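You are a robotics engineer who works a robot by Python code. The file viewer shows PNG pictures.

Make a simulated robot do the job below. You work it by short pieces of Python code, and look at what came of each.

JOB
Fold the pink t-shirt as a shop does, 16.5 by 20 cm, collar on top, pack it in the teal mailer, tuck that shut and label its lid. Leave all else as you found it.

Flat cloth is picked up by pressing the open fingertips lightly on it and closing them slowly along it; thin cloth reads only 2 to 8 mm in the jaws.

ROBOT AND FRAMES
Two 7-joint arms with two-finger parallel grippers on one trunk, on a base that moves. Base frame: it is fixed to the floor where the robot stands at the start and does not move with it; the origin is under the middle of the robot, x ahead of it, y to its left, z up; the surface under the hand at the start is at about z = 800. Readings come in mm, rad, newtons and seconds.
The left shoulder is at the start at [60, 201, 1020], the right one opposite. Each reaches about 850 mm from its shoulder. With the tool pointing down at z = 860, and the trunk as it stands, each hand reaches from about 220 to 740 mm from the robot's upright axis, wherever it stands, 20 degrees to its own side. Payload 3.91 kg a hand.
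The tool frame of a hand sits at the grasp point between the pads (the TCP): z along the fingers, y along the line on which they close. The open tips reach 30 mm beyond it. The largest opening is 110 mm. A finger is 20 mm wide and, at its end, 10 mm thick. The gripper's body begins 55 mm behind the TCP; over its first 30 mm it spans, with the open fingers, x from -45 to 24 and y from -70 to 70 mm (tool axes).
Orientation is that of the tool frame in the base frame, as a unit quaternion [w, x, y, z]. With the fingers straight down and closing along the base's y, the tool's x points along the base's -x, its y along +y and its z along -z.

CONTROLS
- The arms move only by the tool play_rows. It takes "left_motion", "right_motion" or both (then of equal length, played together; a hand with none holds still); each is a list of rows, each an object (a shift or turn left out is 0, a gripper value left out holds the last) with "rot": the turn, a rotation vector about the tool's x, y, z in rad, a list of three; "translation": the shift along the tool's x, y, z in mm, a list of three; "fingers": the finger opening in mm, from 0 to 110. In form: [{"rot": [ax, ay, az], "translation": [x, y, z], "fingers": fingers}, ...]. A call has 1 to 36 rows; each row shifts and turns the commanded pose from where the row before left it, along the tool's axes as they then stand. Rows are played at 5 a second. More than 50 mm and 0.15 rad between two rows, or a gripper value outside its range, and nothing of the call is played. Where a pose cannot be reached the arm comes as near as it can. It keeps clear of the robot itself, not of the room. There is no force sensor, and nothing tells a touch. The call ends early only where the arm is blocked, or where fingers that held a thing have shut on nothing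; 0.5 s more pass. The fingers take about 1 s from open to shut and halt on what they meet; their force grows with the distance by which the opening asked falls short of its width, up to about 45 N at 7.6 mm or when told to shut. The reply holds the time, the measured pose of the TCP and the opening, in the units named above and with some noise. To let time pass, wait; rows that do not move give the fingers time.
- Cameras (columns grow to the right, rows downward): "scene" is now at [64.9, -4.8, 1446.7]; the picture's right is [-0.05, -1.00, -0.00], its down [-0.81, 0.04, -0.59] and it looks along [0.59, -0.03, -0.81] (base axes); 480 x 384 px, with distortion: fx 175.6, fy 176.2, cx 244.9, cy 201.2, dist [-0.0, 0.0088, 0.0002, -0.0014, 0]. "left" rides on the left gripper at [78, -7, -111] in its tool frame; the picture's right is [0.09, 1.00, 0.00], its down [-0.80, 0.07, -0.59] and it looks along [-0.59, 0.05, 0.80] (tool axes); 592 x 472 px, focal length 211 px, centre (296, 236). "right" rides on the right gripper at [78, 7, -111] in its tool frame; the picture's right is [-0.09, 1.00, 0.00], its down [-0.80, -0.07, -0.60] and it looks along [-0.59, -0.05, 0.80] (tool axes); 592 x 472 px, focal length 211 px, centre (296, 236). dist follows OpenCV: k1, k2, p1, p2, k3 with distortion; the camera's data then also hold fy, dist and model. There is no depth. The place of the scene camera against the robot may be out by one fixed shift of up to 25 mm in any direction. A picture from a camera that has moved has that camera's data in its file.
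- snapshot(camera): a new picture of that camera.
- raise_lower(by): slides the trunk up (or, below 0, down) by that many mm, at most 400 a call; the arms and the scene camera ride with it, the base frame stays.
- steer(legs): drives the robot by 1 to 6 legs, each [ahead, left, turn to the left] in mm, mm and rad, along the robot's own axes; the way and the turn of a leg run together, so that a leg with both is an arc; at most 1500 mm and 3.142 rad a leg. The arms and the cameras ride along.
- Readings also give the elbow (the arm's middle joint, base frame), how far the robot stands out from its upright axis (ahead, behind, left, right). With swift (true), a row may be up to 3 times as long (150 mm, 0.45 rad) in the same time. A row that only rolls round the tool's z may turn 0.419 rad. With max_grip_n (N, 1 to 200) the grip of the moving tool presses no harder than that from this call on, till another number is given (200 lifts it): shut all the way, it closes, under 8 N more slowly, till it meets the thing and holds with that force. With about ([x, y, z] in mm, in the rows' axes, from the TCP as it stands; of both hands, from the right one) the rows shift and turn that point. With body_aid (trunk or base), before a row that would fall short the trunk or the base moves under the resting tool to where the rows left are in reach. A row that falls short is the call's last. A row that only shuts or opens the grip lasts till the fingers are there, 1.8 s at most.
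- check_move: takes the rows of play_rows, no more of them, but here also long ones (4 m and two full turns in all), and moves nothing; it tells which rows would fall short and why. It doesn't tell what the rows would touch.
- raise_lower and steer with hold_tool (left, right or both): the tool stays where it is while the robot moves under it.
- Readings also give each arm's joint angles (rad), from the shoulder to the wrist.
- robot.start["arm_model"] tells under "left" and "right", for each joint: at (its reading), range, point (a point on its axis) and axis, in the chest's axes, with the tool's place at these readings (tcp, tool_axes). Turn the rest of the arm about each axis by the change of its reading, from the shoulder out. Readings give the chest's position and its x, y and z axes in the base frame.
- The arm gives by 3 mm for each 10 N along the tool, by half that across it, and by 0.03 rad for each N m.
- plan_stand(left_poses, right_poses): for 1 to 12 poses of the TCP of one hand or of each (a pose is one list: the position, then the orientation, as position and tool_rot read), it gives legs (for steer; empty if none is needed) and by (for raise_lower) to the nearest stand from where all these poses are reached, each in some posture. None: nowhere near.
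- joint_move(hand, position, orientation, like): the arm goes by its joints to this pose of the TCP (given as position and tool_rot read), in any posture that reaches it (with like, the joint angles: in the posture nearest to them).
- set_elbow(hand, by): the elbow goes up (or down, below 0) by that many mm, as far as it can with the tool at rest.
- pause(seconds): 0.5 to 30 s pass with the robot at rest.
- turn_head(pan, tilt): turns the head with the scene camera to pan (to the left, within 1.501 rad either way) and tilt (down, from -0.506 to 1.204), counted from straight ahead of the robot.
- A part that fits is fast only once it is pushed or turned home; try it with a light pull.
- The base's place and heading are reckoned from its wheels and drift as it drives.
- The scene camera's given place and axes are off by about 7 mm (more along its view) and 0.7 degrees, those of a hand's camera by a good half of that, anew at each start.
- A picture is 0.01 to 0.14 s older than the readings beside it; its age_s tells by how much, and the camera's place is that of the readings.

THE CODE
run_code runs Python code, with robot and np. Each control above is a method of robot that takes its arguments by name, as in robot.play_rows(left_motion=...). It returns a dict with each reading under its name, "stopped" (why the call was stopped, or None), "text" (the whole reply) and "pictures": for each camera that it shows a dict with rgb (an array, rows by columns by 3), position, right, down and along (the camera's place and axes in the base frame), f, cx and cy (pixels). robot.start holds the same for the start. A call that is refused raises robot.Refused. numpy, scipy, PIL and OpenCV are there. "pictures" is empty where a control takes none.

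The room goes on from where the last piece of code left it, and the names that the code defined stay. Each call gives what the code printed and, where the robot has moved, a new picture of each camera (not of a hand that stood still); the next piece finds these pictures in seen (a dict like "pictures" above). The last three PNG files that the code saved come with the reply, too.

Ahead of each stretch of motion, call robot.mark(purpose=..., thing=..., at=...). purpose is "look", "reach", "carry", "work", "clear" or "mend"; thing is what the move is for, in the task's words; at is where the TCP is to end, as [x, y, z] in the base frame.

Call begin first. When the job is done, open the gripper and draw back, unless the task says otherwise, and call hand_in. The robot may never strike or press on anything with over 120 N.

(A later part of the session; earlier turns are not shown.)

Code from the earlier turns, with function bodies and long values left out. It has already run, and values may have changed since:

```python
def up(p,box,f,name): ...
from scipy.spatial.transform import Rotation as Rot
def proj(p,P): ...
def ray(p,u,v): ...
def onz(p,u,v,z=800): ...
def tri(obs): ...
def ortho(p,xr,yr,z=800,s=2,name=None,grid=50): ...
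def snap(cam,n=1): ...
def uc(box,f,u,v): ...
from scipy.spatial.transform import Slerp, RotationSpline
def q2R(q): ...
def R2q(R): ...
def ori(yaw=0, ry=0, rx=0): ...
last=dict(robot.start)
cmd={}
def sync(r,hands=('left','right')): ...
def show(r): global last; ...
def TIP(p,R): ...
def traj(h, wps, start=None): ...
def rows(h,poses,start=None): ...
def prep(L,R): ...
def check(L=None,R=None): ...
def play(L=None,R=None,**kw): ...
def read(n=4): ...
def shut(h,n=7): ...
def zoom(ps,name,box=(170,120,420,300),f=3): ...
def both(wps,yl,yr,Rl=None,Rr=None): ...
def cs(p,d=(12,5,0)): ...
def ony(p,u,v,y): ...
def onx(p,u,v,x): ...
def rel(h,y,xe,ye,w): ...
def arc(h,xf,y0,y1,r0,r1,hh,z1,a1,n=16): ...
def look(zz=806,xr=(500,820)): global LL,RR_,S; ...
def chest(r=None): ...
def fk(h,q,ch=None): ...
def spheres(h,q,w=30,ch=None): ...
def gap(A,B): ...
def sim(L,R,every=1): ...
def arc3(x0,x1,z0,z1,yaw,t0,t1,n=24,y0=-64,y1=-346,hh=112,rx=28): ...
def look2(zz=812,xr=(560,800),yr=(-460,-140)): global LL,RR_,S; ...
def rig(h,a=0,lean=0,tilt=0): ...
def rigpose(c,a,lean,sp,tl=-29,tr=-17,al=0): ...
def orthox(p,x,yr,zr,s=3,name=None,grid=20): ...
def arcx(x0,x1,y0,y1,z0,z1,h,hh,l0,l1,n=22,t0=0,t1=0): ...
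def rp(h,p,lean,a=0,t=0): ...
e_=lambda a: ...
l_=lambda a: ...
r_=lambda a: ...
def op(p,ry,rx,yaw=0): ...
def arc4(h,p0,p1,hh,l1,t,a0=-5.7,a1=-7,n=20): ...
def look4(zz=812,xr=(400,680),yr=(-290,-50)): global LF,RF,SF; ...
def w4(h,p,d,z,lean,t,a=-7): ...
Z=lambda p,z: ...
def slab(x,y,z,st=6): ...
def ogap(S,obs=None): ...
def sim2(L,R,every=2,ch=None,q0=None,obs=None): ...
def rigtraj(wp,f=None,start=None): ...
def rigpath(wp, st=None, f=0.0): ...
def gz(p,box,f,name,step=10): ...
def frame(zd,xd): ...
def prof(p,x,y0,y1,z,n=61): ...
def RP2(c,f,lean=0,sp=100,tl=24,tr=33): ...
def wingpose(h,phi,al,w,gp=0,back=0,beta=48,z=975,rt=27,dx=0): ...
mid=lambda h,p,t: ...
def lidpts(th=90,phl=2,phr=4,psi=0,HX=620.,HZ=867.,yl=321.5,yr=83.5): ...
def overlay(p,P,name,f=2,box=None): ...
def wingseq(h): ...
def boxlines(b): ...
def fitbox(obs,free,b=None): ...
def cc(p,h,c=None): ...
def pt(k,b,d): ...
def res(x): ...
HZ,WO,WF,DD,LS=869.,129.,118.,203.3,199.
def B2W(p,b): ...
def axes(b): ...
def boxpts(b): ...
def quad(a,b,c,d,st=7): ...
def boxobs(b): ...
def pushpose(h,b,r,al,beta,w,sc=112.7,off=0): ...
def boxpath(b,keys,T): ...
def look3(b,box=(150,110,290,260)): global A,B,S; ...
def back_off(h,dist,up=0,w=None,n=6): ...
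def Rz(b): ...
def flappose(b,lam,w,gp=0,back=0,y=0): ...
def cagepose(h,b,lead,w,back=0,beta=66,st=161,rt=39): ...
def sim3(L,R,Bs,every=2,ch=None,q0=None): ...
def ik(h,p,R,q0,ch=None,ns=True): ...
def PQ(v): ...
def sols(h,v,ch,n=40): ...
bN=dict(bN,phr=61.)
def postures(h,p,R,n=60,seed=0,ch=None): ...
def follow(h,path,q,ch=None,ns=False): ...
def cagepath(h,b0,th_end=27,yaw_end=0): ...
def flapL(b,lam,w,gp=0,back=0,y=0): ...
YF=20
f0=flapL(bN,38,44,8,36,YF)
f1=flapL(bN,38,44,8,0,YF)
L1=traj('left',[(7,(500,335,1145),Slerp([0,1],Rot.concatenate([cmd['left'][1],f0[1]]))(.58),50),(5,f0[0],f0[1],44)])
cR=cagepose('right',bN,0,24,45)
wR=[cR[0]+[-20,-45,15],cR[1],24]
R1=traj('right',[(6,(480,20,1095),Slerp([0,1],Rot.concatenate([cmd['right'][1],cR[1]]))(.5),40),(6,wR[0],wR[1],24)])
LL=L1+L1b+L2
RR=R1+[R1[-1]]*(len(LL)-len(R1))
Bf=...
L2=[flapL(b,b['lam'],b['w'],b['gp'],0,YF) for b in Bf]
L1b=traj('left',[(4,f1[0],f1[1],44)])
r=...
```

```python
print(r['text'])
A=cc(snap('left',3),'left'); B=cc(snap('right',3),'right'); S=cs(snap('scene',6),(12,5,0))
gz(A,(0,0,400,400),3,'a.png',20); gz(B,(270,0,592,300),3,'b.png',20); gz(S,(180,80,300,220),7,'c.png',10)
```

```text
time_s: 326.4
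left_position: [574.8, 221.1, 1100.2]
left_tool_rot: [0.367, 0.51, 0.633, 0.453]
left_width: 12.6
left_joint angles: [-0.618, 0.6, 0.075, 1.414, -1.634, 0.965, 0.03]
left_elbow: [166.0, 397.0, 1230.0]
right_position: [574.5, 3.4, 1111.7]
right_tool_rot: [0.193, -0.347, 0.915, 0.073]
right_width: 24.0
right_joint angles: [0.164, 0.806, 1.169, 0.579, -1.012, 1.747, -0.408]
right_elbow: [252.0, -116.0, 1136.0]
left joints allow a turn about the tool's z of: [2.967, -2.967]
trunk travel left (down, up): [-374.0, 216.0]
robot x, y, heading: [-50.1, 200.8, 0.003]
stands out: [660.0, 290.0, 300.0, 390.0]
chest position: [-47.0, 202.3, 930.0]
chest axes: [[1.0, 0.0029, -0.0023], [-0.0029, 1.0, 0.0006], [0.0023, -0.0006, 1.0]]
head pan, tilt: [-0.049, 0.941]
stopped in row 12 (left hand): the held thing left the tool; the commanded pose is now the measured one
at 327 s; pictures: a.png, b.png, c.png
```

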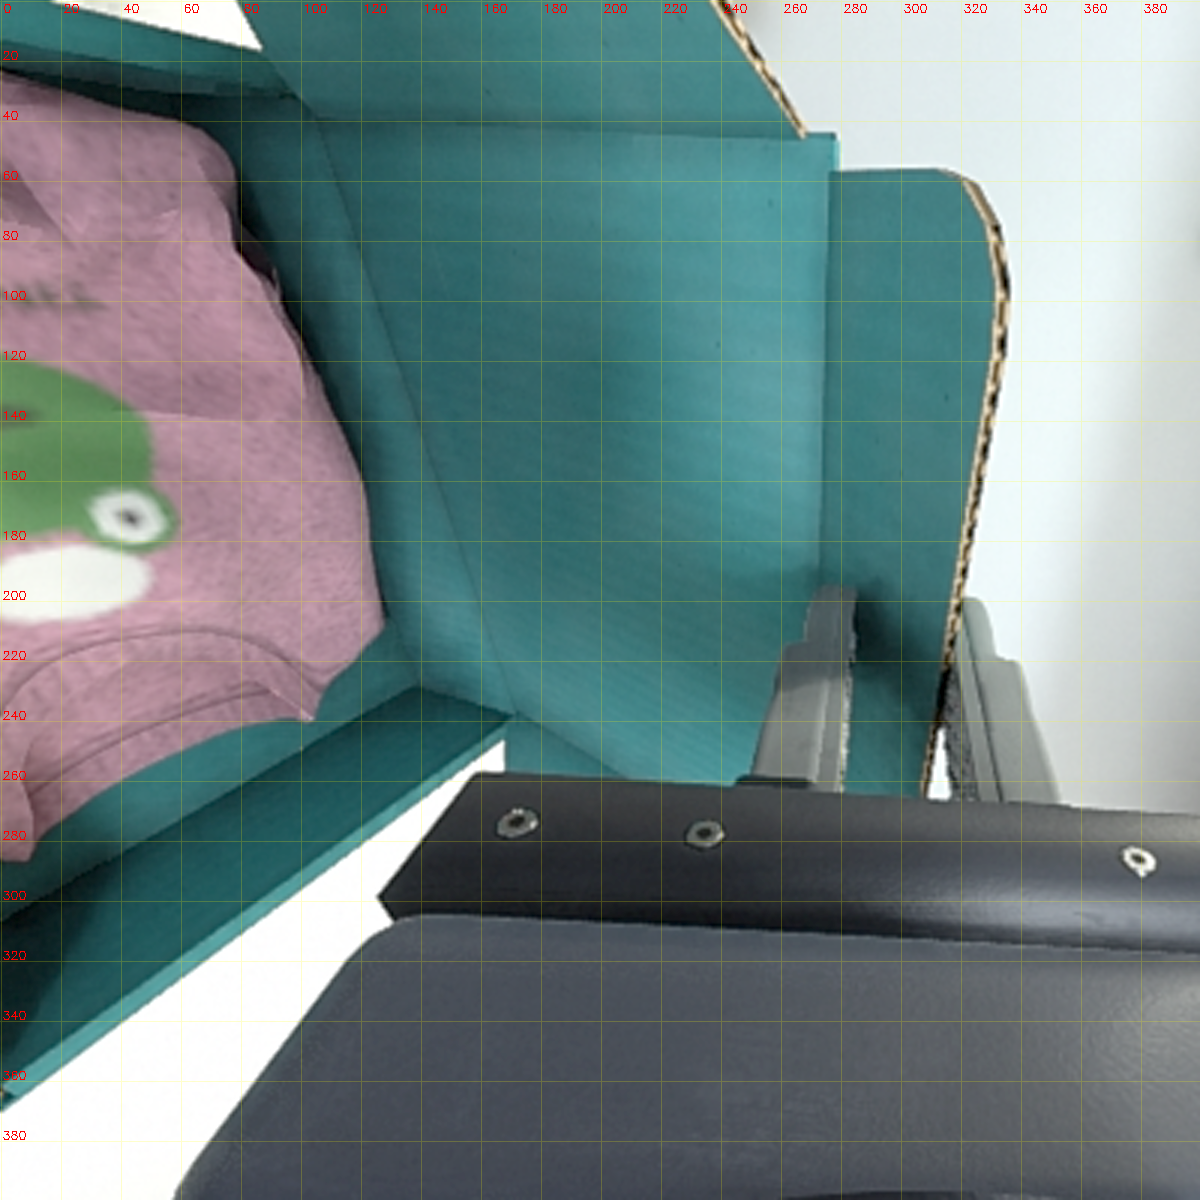

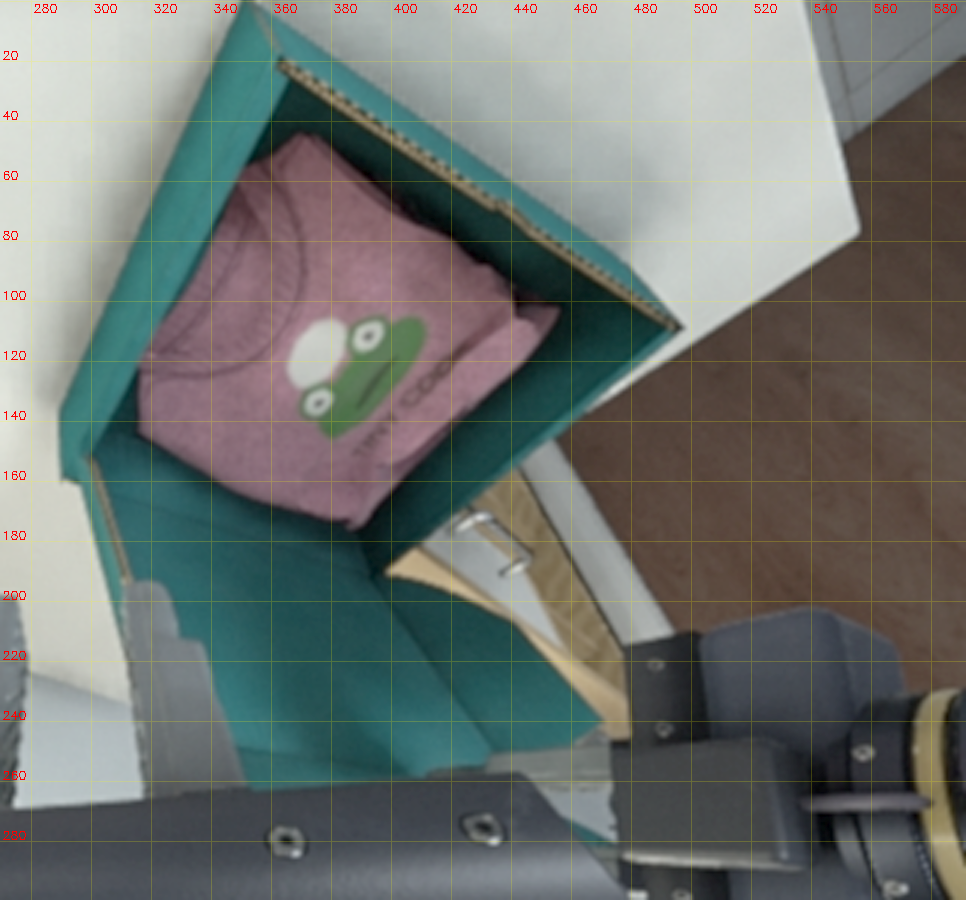

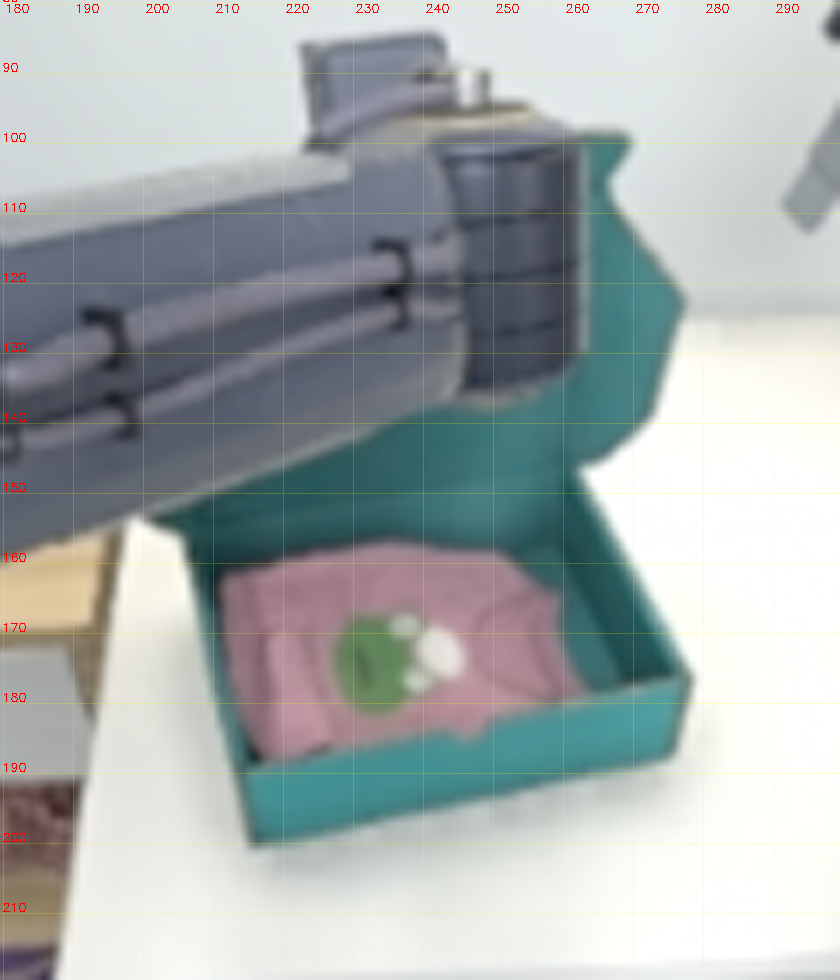

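```python
def B2W(p,b):
    p=np.array(p,float)
    if b.get('pit',0) or b.get('rol',0):
        o=np.array([0,0,800-HZ]); p=Rot.from_euler('yx',[b.get('pit',0),b.get('rol',0)],degrees=True).apply(p-o)+o
    return Rot.from_euler('z',b['yaw'],degrees=True).apply(p)+[b['x'],b['y'],HZ+b.get('dz',0)]
obs=[(B,'ftR',362,21,1),(B,'ftL',497,109,1),(B,'fbR',352,-1,.4),(B,'btR',291,159,.7),(B,'bbR',290,136,.7),(B,'hL',398,191,.5),
(S,'ftL',214,189.5,1),(S,'ftR',278.5,176.5,1),(S,'fbL',215.5,200.5,1),(S,'fbR',276,187.5,1),(S,'btR',262,146.5,.7),
(A,'hL',105,39,1),(A,'hR',171,238,1),(A,'lidL',278,44,1),(A,'f2L',335,97,.4)]
b1=fitbox(obs,['x','y','yaw','th','psi'],dict(bN,x=670,th=75,psi=30))
b2=fitbox(obs,['x','y','yaw','th','psi','pit','dz','rol'],dict(b1,pit=0,dz=0,rol=0))
overlay(A,boxlines(b2),'a.png',2); overlay(B,boxlines(b2),'b.png',2); overlay(S,boxlines(b2),'c.png',6,(170,60,310,220))
```

```text
{'x': 669.0, 'y': 218.9, 'yaw': 12.7, 'th': 77.5, 'phl': 48.7, 'phr': 61.0, 'psi': 29.4}
ftR(-0.7,-3.9) ftL(-0.5,0.9) fbR(-0.6,-0.8) btR(-1.2,0.7) bbR(-1.2,0.1) hL(-3.8,0.5) ftL(-1.3,-0.8) ftR(0.8,-1.5) fbL(-0.2,-0.4) fbR(0.7,-0.7) btR(0.2,-2.3) hL(0.4,-2.0) hR(1.2,-2.4) lidL(-0.0,-0.0) f2L(0.0,-0.6)
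{'x': 668.4, 'y': 218.6, 'yaw': 12.7, 'th': 77.2, 'phl': 48.7, 'phr': 61.0, 'psi': 29.3, 'pit': 0.6, 'dz': -0.7, 'rol': -0.0}
ftR(-0.6,-3.3) ftL(-0.2,1.4) fbR(-0.5,-0.9) btR(-1.3,0.5) bbR(-1.1,-0.3) hL(-3.8,0.4) ftL(-1.3,-1.0) ftR(0.9,-1.8) fbL(-0.2,-0.5) fbR(0.9,-0.9) btR(0.2,-2.2) hL(-0.1,-1.9) hR(1.0,-2.5) lidL(-0.1,0.3) f2L(0.0,-0.6)
at 327 s; pictures: a.png, b.png, c.png
```

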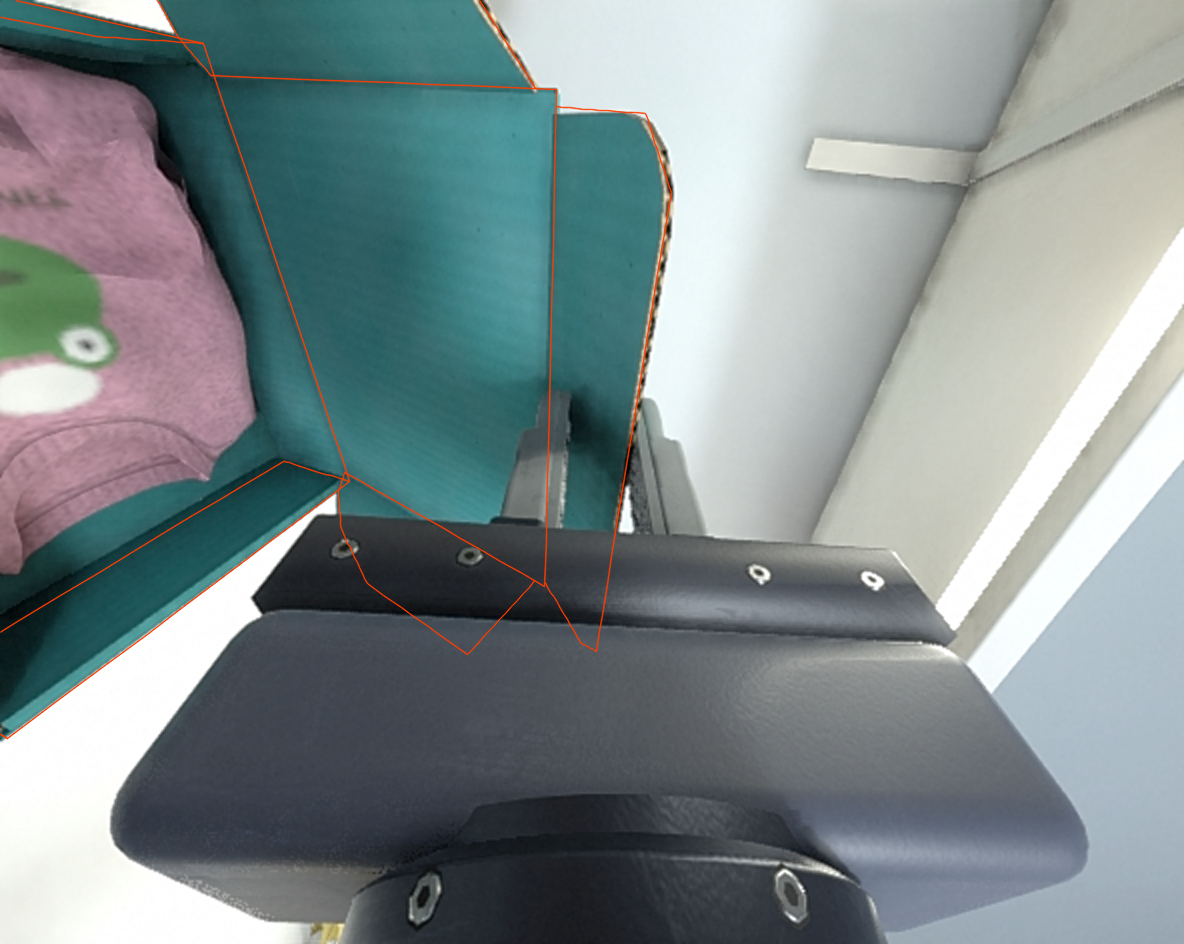

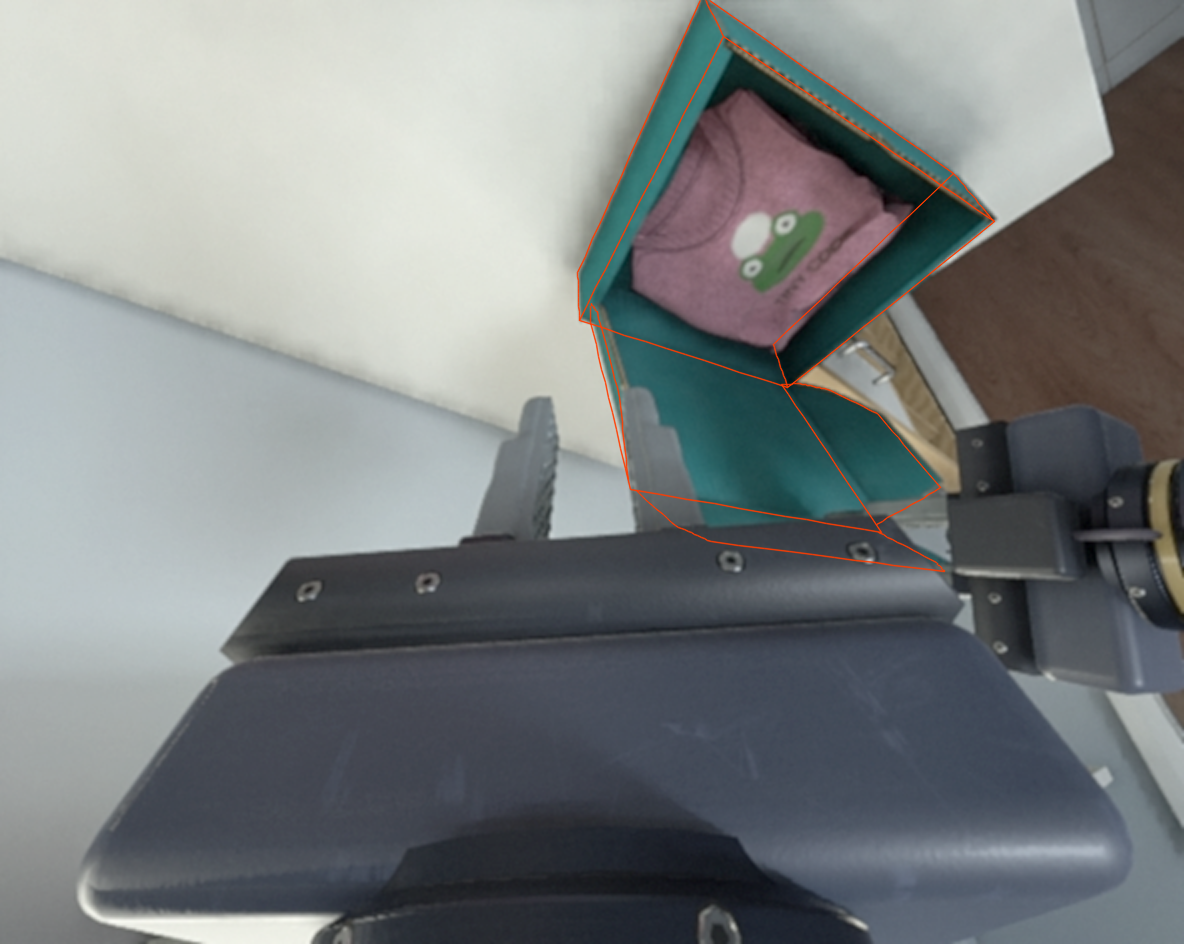

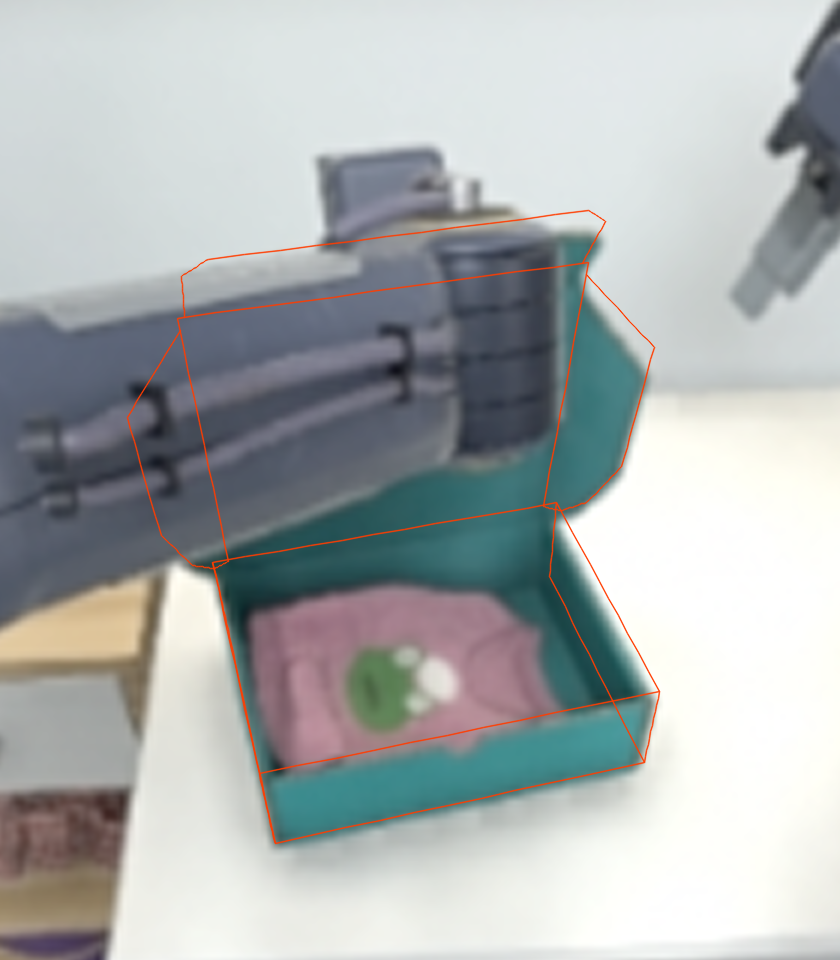

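```python
bC=dict(b1,th=77.4); 
rr=robot.snapshot(camera='left'); print(rr['text'][:330])
sync(rr,('left',)) if 'left_position' in rr else None
def W2B(p,b): return Rz(b).inv().apply(np.array(p)-[b['x'],b['y'],HZ])
def inflap(p,b):
    s,n,Y=axes(b); ps=np.radians(b['psi']); f=s*np.cos(ps)+n*np.sin(ps); fo=s*np.sin(ps)-n*np.cos(ps); d=W2B(p,b)-s*LS
    return np.array([d@f,d@fo,d@Y])
p,R_,w=cmd['left']; print(cmd['left'])
for sg in(-1,1):
    for z in(30,0,-10): print(sg,z,inflap(p+R_.apply([0,sg*rr['left_width']/2,z]),bC).round(1))
print(flapL(bC,30,21,0,0,20)[0],p)
```

```text
taken
[array([ 576.2,  220.2, 1100.7]), Rotation.from_matrix(array([[-0.2,  0.3,  0.9],
                            [ 1. ,  0.1,  0.2],
                            [ 0. ,  1. , -0.3]])), np.float64(21.0)]
Traceback (most recent call last):
  File "code147", line 11, in <module>
    for z in(30,0,-10): print(sg,z,inflap(p+R_.apply([0,sg*rr['left_width']/2,z]),bC).round(1))
                                                           ~~^^^^^^^^^^^^^^
KeyError: 'left_width'
at 327 s; pictures: none, as the robot has not moved
```

```python
sync(last,('left',)); p,R_,w=cmd['left']; print(cmd['left'][0],w)
for sg in(-1,1):
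    for z in(30,0,-10): print(sg,z,inflap(p+R_.apply([0,sg*21/2,z]),bC).round(1))
print(flapL(bC,30,21,0,0,20)[0],p, (flapL(bC,30,21,0,0,20)[1].inv()*R_).as_rotvec(degrees=True).round(1))
def hookpose(b,y,z,w,off=0,tilt=46):
    t=np.radians(tilt); R_=frame(Rz(b).apply([0,np.cos(t),-np.sin(t)]),Rz(b).apply([0,-np.sin(t),-np.cos(t)]))
    return [TIP(B2W([-DD+3+off-w/2,y,z],b),R_),R_,w]
h1=hookpose(bC,8,-20,24,10); h0=[h1[0]-h1[1].apply([0,0,25])+[0,0,22],h1[1],24]
print(h0[0],h1[0])
R1=traj('right',[(6,(500,60,1040),Slerp([0,1],Rot.concatenate([cmd['right'][1],h1[1]]))(.7),24),(5,h0[0],h0[1],24),(4,h1[0],h1[1],24)])
bE=dict(bC,x=bN['x'],y=bN['y']-2)
Bf=boxpath(bC,[dict(x=bC['x'],y=bC['y'],th=77.4,psi=29.3,lam=30,off=10),dict(x=bC['x'],y=bC['y'],th=77.4,psi=29.3,lam=30,off=0),dict(x=bE['x'],y=bE['y'],th=92,psi=50,lam=27,off=0),dict(x=bE['x'],y=bE['y'],th=95,psi=104,lam=24,off=0)],[0,2,9,19])
L2=[flapL(b,b['lam'],21,0,0,YF) for b in Bf]; R2=[hookpose(b,8,-20,24,b['off']) for b in Bf]
LL=[list(cmd['left'])]*len(R1)+L2; RR=R1+R2
r=check(LL,RR)
q=sim3(LL,RR,[bC]*len(R1)+Bf,2)
```

```text
[ 574.8  221.1 1100.2] 21.0
-1 30 [28.3 -5.4 22.6]
-1 0 [ 54.4 -20.1  22.9]
-1 -10 [ 63.2 -24.9  23. ]
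1 30 [38.6 12.9 22.6]
1 0 [64.7 -1.7 22.9]
1 -10 [73.4 -6.6 23. ]
[ 583.8  220.2 1098.4] [ 574.8  221.1 1100.2] [ 0.7 -0.6  0. ]
[478.3 144.9 910.6] [474.5 161.8 870.6]
left 34 rows; max step 9.3 0.112
right 34 rows; max step 37.4 0.13
every row is in reach
0 (112, 'wrist', 'body') L (59, 'body', 'flap') (0, 'flap') R (117, 'body', 'flap') (77, 'rwing') e 0.0 0.0 [ 1.4 -1.7  1.   0. ] [ 0.7 -0.9  1.7 -0.5] top 1202
2 (99, 'wrist', 'body') L (59, 'body', 'flap') (0, 'flap') R (112, 'body', 'flap') (71, 'rwing') e 0.0 0.0 [ 1.4 -1.7  1.1  0. ] [ 0.9 -0.7  1.6 -0.6] top 1178
4 (90, 'body', 'finger') L (59, 'body', 'flap') (0, 'flap') R (86, 'body', 'flap') (79, 'rwing') e 0.0 0.0 [ 1.4 -1.8  1.1 -0. ] [ 1.  -0.6  1.5 -0.8] top 1119
6 (87, 'body', 'finger') L (59, 'body', 'flap') (0, 'flap') R (67, 'body', 'flap') (94, 'rwing') e 0.0 0.0 [ 1.4 -1.9  1.2 -0. ] [ 1.2 -0.5  1.5 -1. ] top 1119
8 (62, 'body', 'body') L (59, 'body', 'flap') (0, 'flap') R (60, 'body', 'rwing') (66, 'front') e 0.0 0.0 [ 1.4 -1.9  1.2 -0. ] [ 1.3 -0.5  1.3 -1.1] top 1119
10 (73, 'body', 'body') L (59, 'body', 'flap') (0, 'flap') R (60, 'cam', 'rwall') (22, 'front') e 0.0 0.0 [ 1.4 -1.9  1.3 -0. ] [ 1.3 -0.5  1.3 -1.2] top 1119
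12 (82, 'body', 'wrist') L (59, 'body', 'flap') (0, 'flap') R (32, 'cam', 'rwall') (7, 'front') e 0.0 0.0 [ 1.4 -2.   1.3 -0.1] [ 1.4 -0.5  1.2 -1.2] top 1119
14 (88, 'body', 'wrist') L (59, 'body', 'flap') (0, 'flap') R (17, 'cam', 'front') (7, 'front') e 0.0 0.0 [ 1.4 -2.   1.3 -0.1] [ 1.4 -0.5  1.2 -1.3] top 1119
16 (88, 'body', 'wrist') L (50, 'body', 'flap') (-3, 'flap') R (18, 'cam', 'front') (-1, 'front') e 0.0 0.0 [ 1.4 -2.   1.3 -0.1] [ 1.4 -0.5  1.1 -1.3] top 1126
18 (92, 'body', 'wrist') L (50, 'body', 'flap') (-3, 'flap') R (18, 'cam', 'front') (-1, 'front') e 0.0 0.0 [ 1.4 -2.   1.3 -0.1] [ 1.5 -0.4  1.1 -1.3] top 1128
20 (101, 'body', 'wrist') L (50, 'body', 'flap') (-3, 'flap') R (18, 'cam', 'front') (-1, 'front') e 0.0 0.0 [ 1.4 -2.   1.3 -0.1] [ 1.6 -0.4  1.1 -1.3] top 1129
22 (105, 'body', 'body') L (50, 'body', 'flap') (-3, 'flap') R (18, 'cam', 'front') (-1, 'front') e 0.0 0.0 [ 1.4 -2.   1.3 -0.1] [ 1.6 -0.4  1.1 -1.3] top 1128
24 (95, 'body', 'body') L (49, 'body', 'flap') (-3, 'flap') R (18, 'cam', 'front') (-1, 'front') e 0.0 0.0 [ 1.5 -2.1  1.3  0. ] [ 1.6 -0.4  1.  -1.3] top 1118
26 (82, 'body', 'body') L (49, 'body', 'flap') (-3, 'flap') R (18, 'cam', 'front') (-1, 'front') e 0.0 0.0 [ 1.5 -2.3  1.3  0.2] [ 1.6 -0.4  1.  -1.3] top 1114
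28 (68, 'fore', 'wrist') L (49, 'body', 'flap') (-3, 'flap') R (18, 'cam', 'front') (-1, 'front') e 0.0 0.0 [ 1.6 -2.5  1.4  0.3] [ 1.6 -0.4  1.  -1.3] top 1109
30 (34, 'fore', 'body') L (49, 'body', 'flap') (-3, 'flap') R (18, 'cam', 'front') (-1, 'front') e 0.0 0.0 [ 1.6 -2.7  1.5  0.5] [ 1.6 -0.4  1.  -1.3] top 1102
32 (3, 'fore', 'body') L (49, 'body', 'flap') (-3, 'flap') R (18, 'cam', 'front') (-1, 'front') e 0.0 0.0 [ 1.6 -2.9  1.6  0.6] [ 1.6 -0.4  1.  -1.3] top 1093
33 (-1, 'fore', 'body') L (25, 'fore', 'front') (-3, 'flap') R (18, 'cam', 'front') (-1, 'front') e 0.0 0.0 [ 1.6 -2.9  1.7  0.8] [ 1.6 -0.4  1.  -1.3] top 1088
at 327 s; pictures: scene
```

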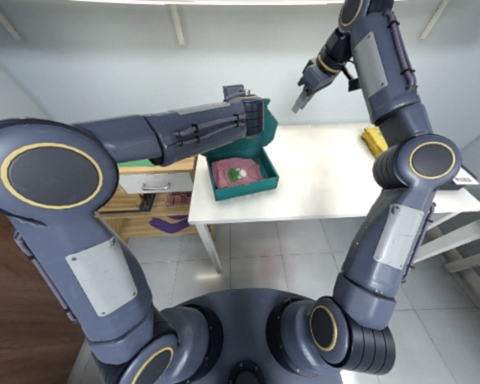

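```python
YH=-12
print(flapL(bC,30,21,-.8,9,22.8)[0],p)
h1=hookpose(bC,YH,-19,24,10); h0=[h1[0]-h1[1].apply([0,0,20])+[0,0,24],h1[1],24]
R1=traj('right',[(6,(490,40,1020),Slerp([0,1],Rot.concatenate([cmd['right'][1],h1[1]]))(.65),24),(5,h0[0],h0[1],24),(4,h1[0],h1[1],24)])
bE=dict(bC,x=619.,y=207.7)
Bf=boxpath(bC,[dict(x=bC['x'],y=bC['y'],th=77.4,psi=29.3,lam=30,off=10),dict(x=bC['x'],y=bC['y'],th=77.4,psi=29.3,lam=30,off=0),dict(x=bE['x'],y=bE['y'],th=91,psi=52,lam=21,off=0),dict(x=bE['x'],y=bE['y'],th=95,psi=104,lam=20,off=0)],[0,2,10,19])
L2=[]
for i,b in enumerate(Bf):
    v=flapL(b,b['lam'],np.interp(b['lam'],[20,21,30],[13,13.5,21]),-.8,9,22.8); v[2]=21 if i<6 else 13; L2.append(v)
R2=[hookpose(b,YH,-19,24,b['off']) for b in Bf]
LL=[list(cmd['left'])]*len(R1)+L2; RR=R1+R2
r=check(LL,RR)
q=sim3(LL,RR,[bC]*len(R1)+Bf,2)
```

```text
[ 574.6  221.  1100.4] [ 574.8  221.1 1100.2]
left 34 rows; max step 7.7 0.124
right 34 rows; max step 33.8 0.121
every row is in reach
0 (113, 'wrist', 'body') L (59, 'body', 'flap') (0, 'flap') R (119, 'body', 'flap') (78, 'rwing') e 0.0 0.0 [ 1.4 -1.7  1.   0. ] [ 0.8 -0.9  1.7 -0.5] top 1195
2 (106, 'wrist', 'body') L (59, 'body', 'flap') (0, 'flap') R (122, 'body', 'flap') (80, 'rwing') e 0.0 0.0 [ 1.4 -1.7  1.1  0. ] [ 1.  -0.7  1.6 -0.6] top 1119
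4 (106, 'wrist', 'body') L (59, 'body', 'flap') (0, 'flap') R (105, 'body', 'rwing') (93, 'rwing') e 0.0 0.0 [ 1.4 -1.8  1.1 -0. ] [ 1.2 -0.5  1.5 -0.8] top 1119
6 (111, 'body', 'body') L (59, 'body', 'flap') (0, 'flap') R (73, 'body', 'rwing') (103, 'rwing') e 0.0 0.0 [ 1.4 -1.9  1.2 -0. ] [ 1.2 -0.5  1.4 -1. ] top 1119
8 (82, 'body', 'body') L (59, 'body', 'flap') (0, 'flap') R (61, 'body', 'rwing') (57, 'front') e 0.0 0.0 [ 1.4 -1.9  1.2 -0. ] [ 1.3 -0.5  1.3 -1.1] top 1119
10 (83, 'body', 'body') L (59, 'body', 'flap') (0, 'flap') R (69, 'cam', 'front') (22, 'front') e 0.0 0.0 [ 1.4 -1.9  1.3 -0. ] [ 1.3 -0.5  1.3 -1.2] top 1119
12 (94, 'body', 'wrist') L (59, 'body', 'flap') (0, 'flap') R (46, 'cam', 'rwall') (7, 'front') e 0.0 0.0 [ 1.4 -2.   1.3 -0.1] [ 1.3 -0.5  1.3 -1.3] top 1119
14 (101, 'body', 'wrist') L (59, 'body', 'flap') (0, 'flap') R (33, 'body', 'front') (7, 'front') e 0.0 0.0 [ 1.4 -2.   1.3 -0.1] [ 1.4 -0.5  1.2 -1.3] top 1119
16 (102, 'body', 'wrist') L (59, 'body', 'flap') (1, 'flap') R (34, 'body', 'front') (-1, 'front') e 0.0 0.0 [ 1.4 -2.   1.3 -0.1] [ 1.4 -0.5  1.2 -1.3] top 1120
18 (106, 'body', 'wrist') L (59, 'body', 'flap') (1, 'flap') R (34, 'body', 'front') (-1, 'front') e 0.0 0.0 [ 1.4 -2.   1.3 -0.1] [ 1.4 -0.4  1.2 -1.3] top 1121
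20 (113, 'body', 'wrist') L (58, 'body', 'flap') (1, 'flap') R (34, 'body', 'front') (-1, 'front') e 0.0 0.0 [ 1.4 -1.9  1.3 -0.1] [ 1.5 -0.4  1.1 -1.3] top 1123
22 (117, 'body', 'body') L (57, 'body', 'flap') (-1, 'flap') R (34, 'body', 'front') (-1, 'front') e 0.0 0.0 [ 1.4 -1.9  1.3 -0.1] [ 1.6 -0.4  1.1 -1.3] top 1119
24 (111, 'body', 'body') L (56, 'body', 'flap') (-1, 'flap') R (34, 'body', 'front') (-1, 'front') e 0.0 0.0 [ 1.4 -2.   1.3 -0. ] [ 1.6 -0.4  1.1 -1.3] top 1117
26 (97, 'body', 'body') L (56, 'body', 'flap') (-1, 'flap') R (34, 'body', 'front') (-1, 'front') e 0.0 0.0 [ 1.5 -2.2  1.3  0.1] [ 1.6 -0.4  1.1 -1.3] top 1113
28 (81, 'body', 'body') L (56, 'body', 'flap') (-1, 'flap') R (34, 'body', 'front') (-1, 'front') e 0.0 0.0 [ 1.6 -2.4  1.4  0.2] [ 1.6 -0.4  1.1 -1.3] top 1107
30 (66, 'fore', 'body') L (56, 'body', 'flap') (-1, 'flap') R (34, 'body', 'front') (-1, 'front') e 0.0 0.0 [ 1.6 -2.6  1.5  0.4] [ 1.6 -0.4  1.1 -1.3] top 1099
32 (30, 'fore', 'body') L (56, 'body', 'flap') (-1, 'flap') R (34, 'body', 'front') (-1, 'front') e 0.0 0.0 [ 1.7 -2.8  1.6  0.6] [ 1.6 -0.4  1.1 -1.3] top 1088
33 (22, 'fore', 'body') L (37, 'fore', 'front') (-1, 'flap') R (34, 'body', 'front') (-1, 'front') e 0.0 0.0 [ 1.6 -2.9  1.7  0.7] [ 1.6 -0.4  1.1 -1.3] top 1082
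at 327 s; pictures: scene
```

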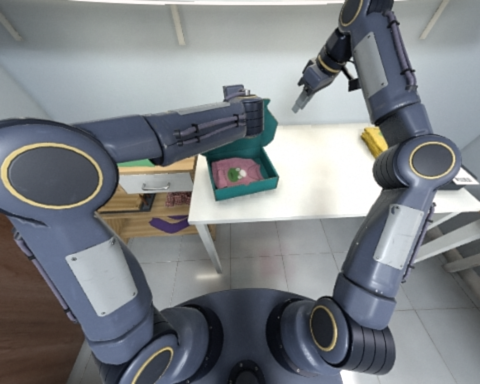

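```python
robot.mark(purpose='mend',thing="steady the mailer by its front wall",at=[float(a) for a in h1[0]])
r=play(None,R1[:11])
look3(bC,(170,60,310,220))
```

```text
t 330.0 stopped None base [-50.1, 200.7, 0.003] chest z 929.7
  left [ 574.9  221.1 1100.9] err [0.1 0.  0.7] [0. 0. 0.] w 20.7 elb [166.0, 397.0, 1230.0] q [-0.618, 0.599, 0.075, 1.412, -1.63, 0.965, 0.024]
  right [481.4 129.2 907.7] err [-0.5  0.5 -2.3] [0. 0. 0.] w 24.0 elb [275.0, -201.0, 991.0] q [0.576, 1.183, 1.449, 1.312, -0.759, 1.421, -1.086]
   ["right joints allow a turn about the tool's z of: [4.712, -2.094]"]
at 330 s; pictures: scene, right, a.png, b.png, c.png
```

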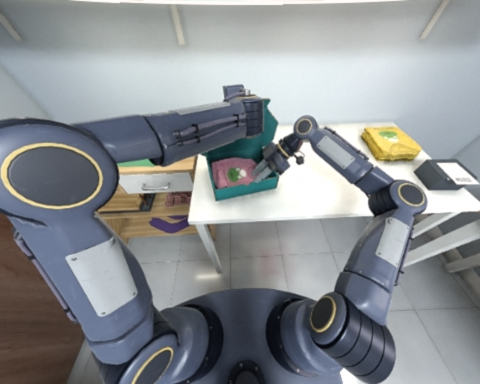

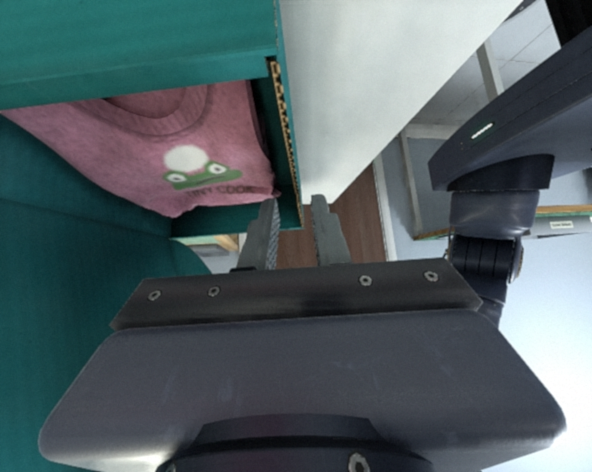

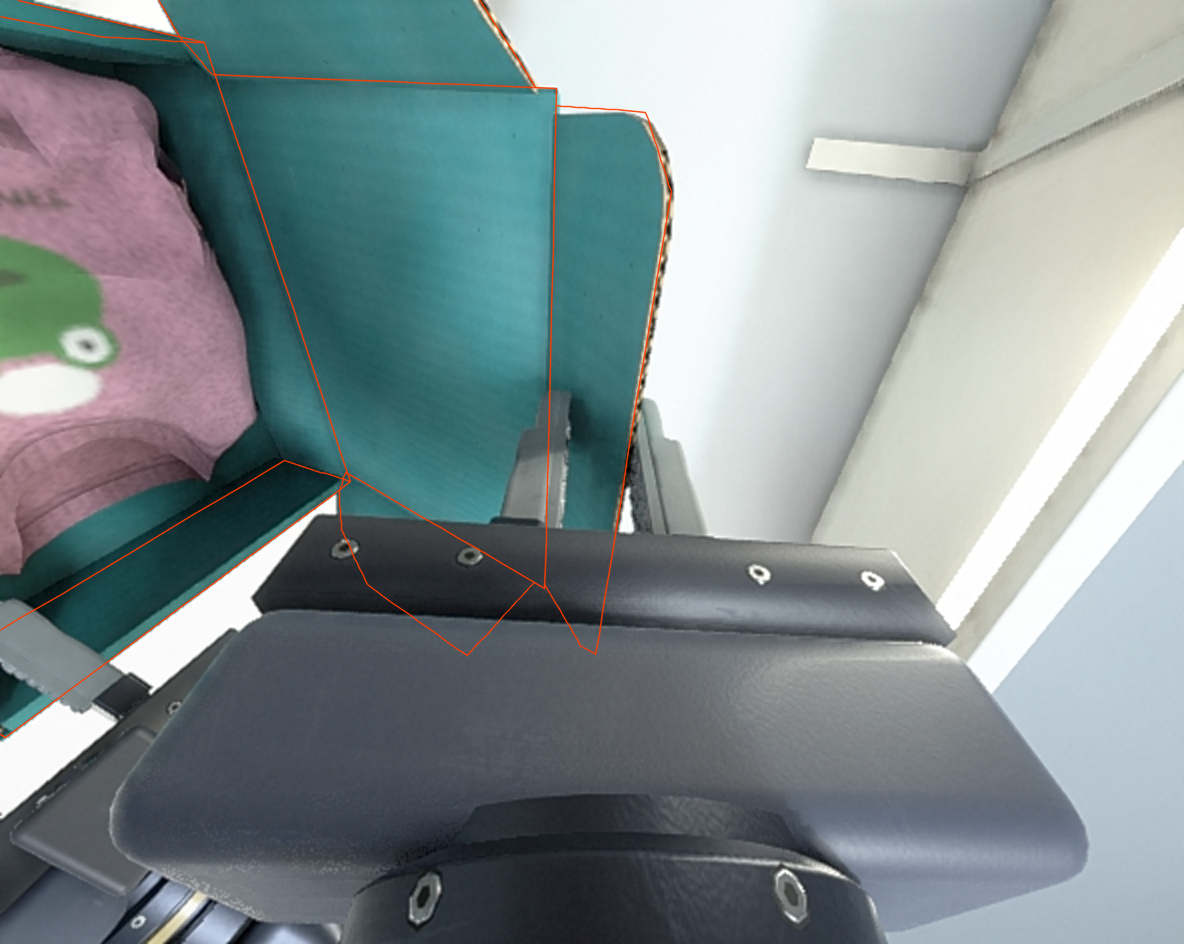

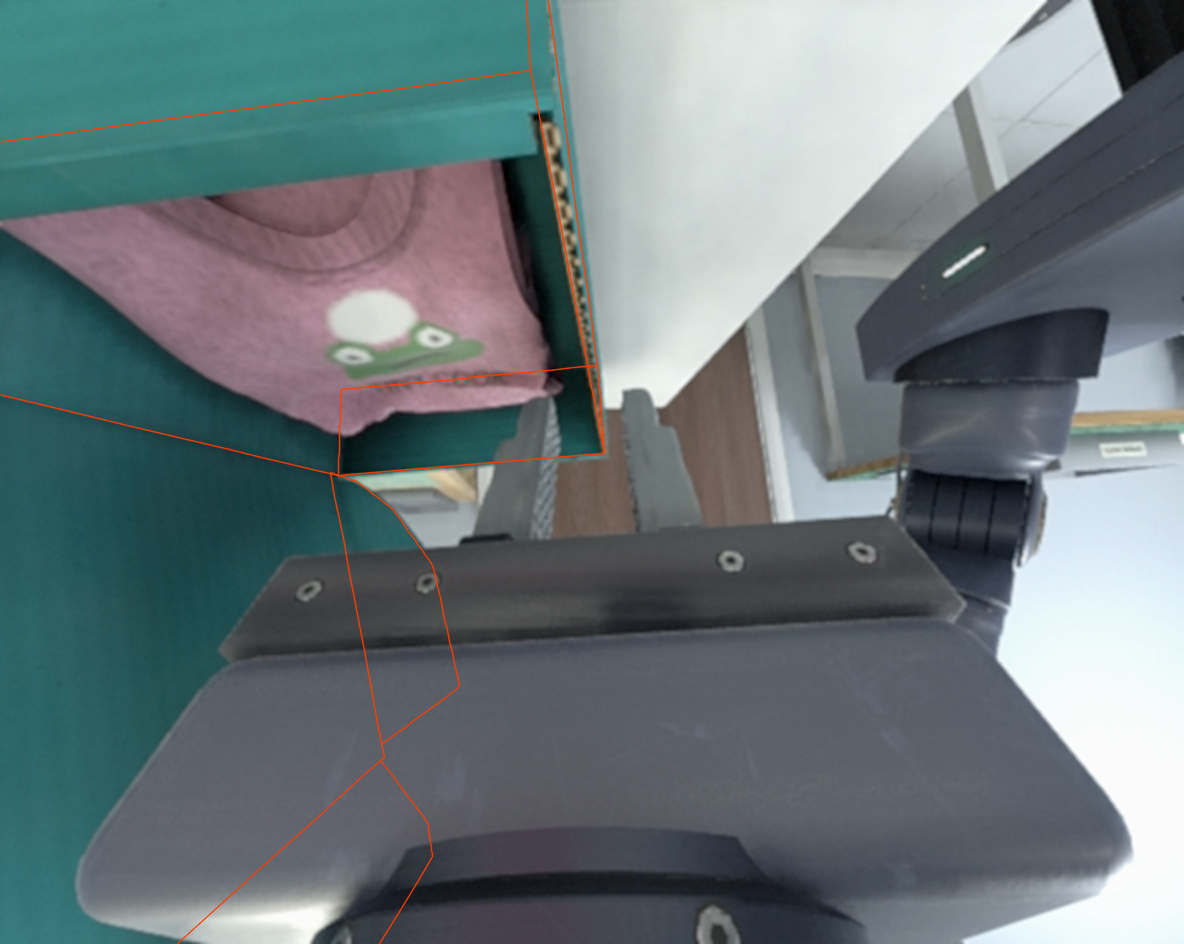

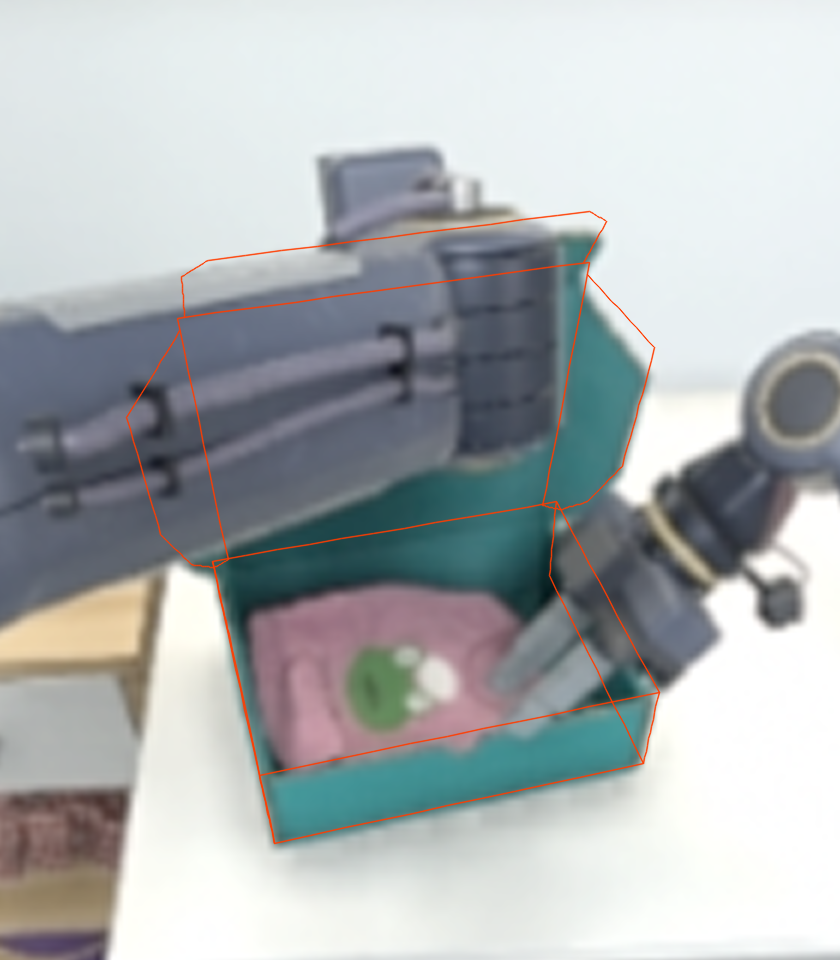

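```python
robot.mark(purpose='work',thing="draw the mailer back and fold its front flap",at=[float(a) for a in L2[9][0]])
RR=R1[11:]+R2[:10]; LL=[list(cmd['left'])]*4+L2[:10]
r=play(LL,RR)
look3(Bf[9],(170,60,310,220))
```

```text
t 333.2 stopped stopped in row 14 (left hand): the held thing left the tool; the commanded pose is now the measured one base [-50.1, 200.7, 0.003] chest z 929.3
  left [ 567.2  219.  1102.2] err [-0.2 -0.4  1.1] [ 0. -0.  0.] w 13.8 elb [162.0, 397.0, 1232.0] q [-0.634, 0.59, 0.073, 1.428, -1.63, 0.986, 0.035]
  right [418.9 129.  869.9] err [-0.3  0.1 -1.7] [0. 0. 0.] w 24.1 elb [243.0, -240.0, 975.0] q [0.744, 1.189, 1.464, 1.634, -0.798, 1.265, -0.998]
   ["left joints allow a turn about the tool's z of: [2.967, -2.967]", "right joints allow a turn about the tool's z of: [5.061, -2.269]", 'stopped in row 14 (left hand): the held thing left the tool; the commanded pose is now the measured one']
at 334 s; pictures: scene, right, left, a.png, b.png, c.png
```

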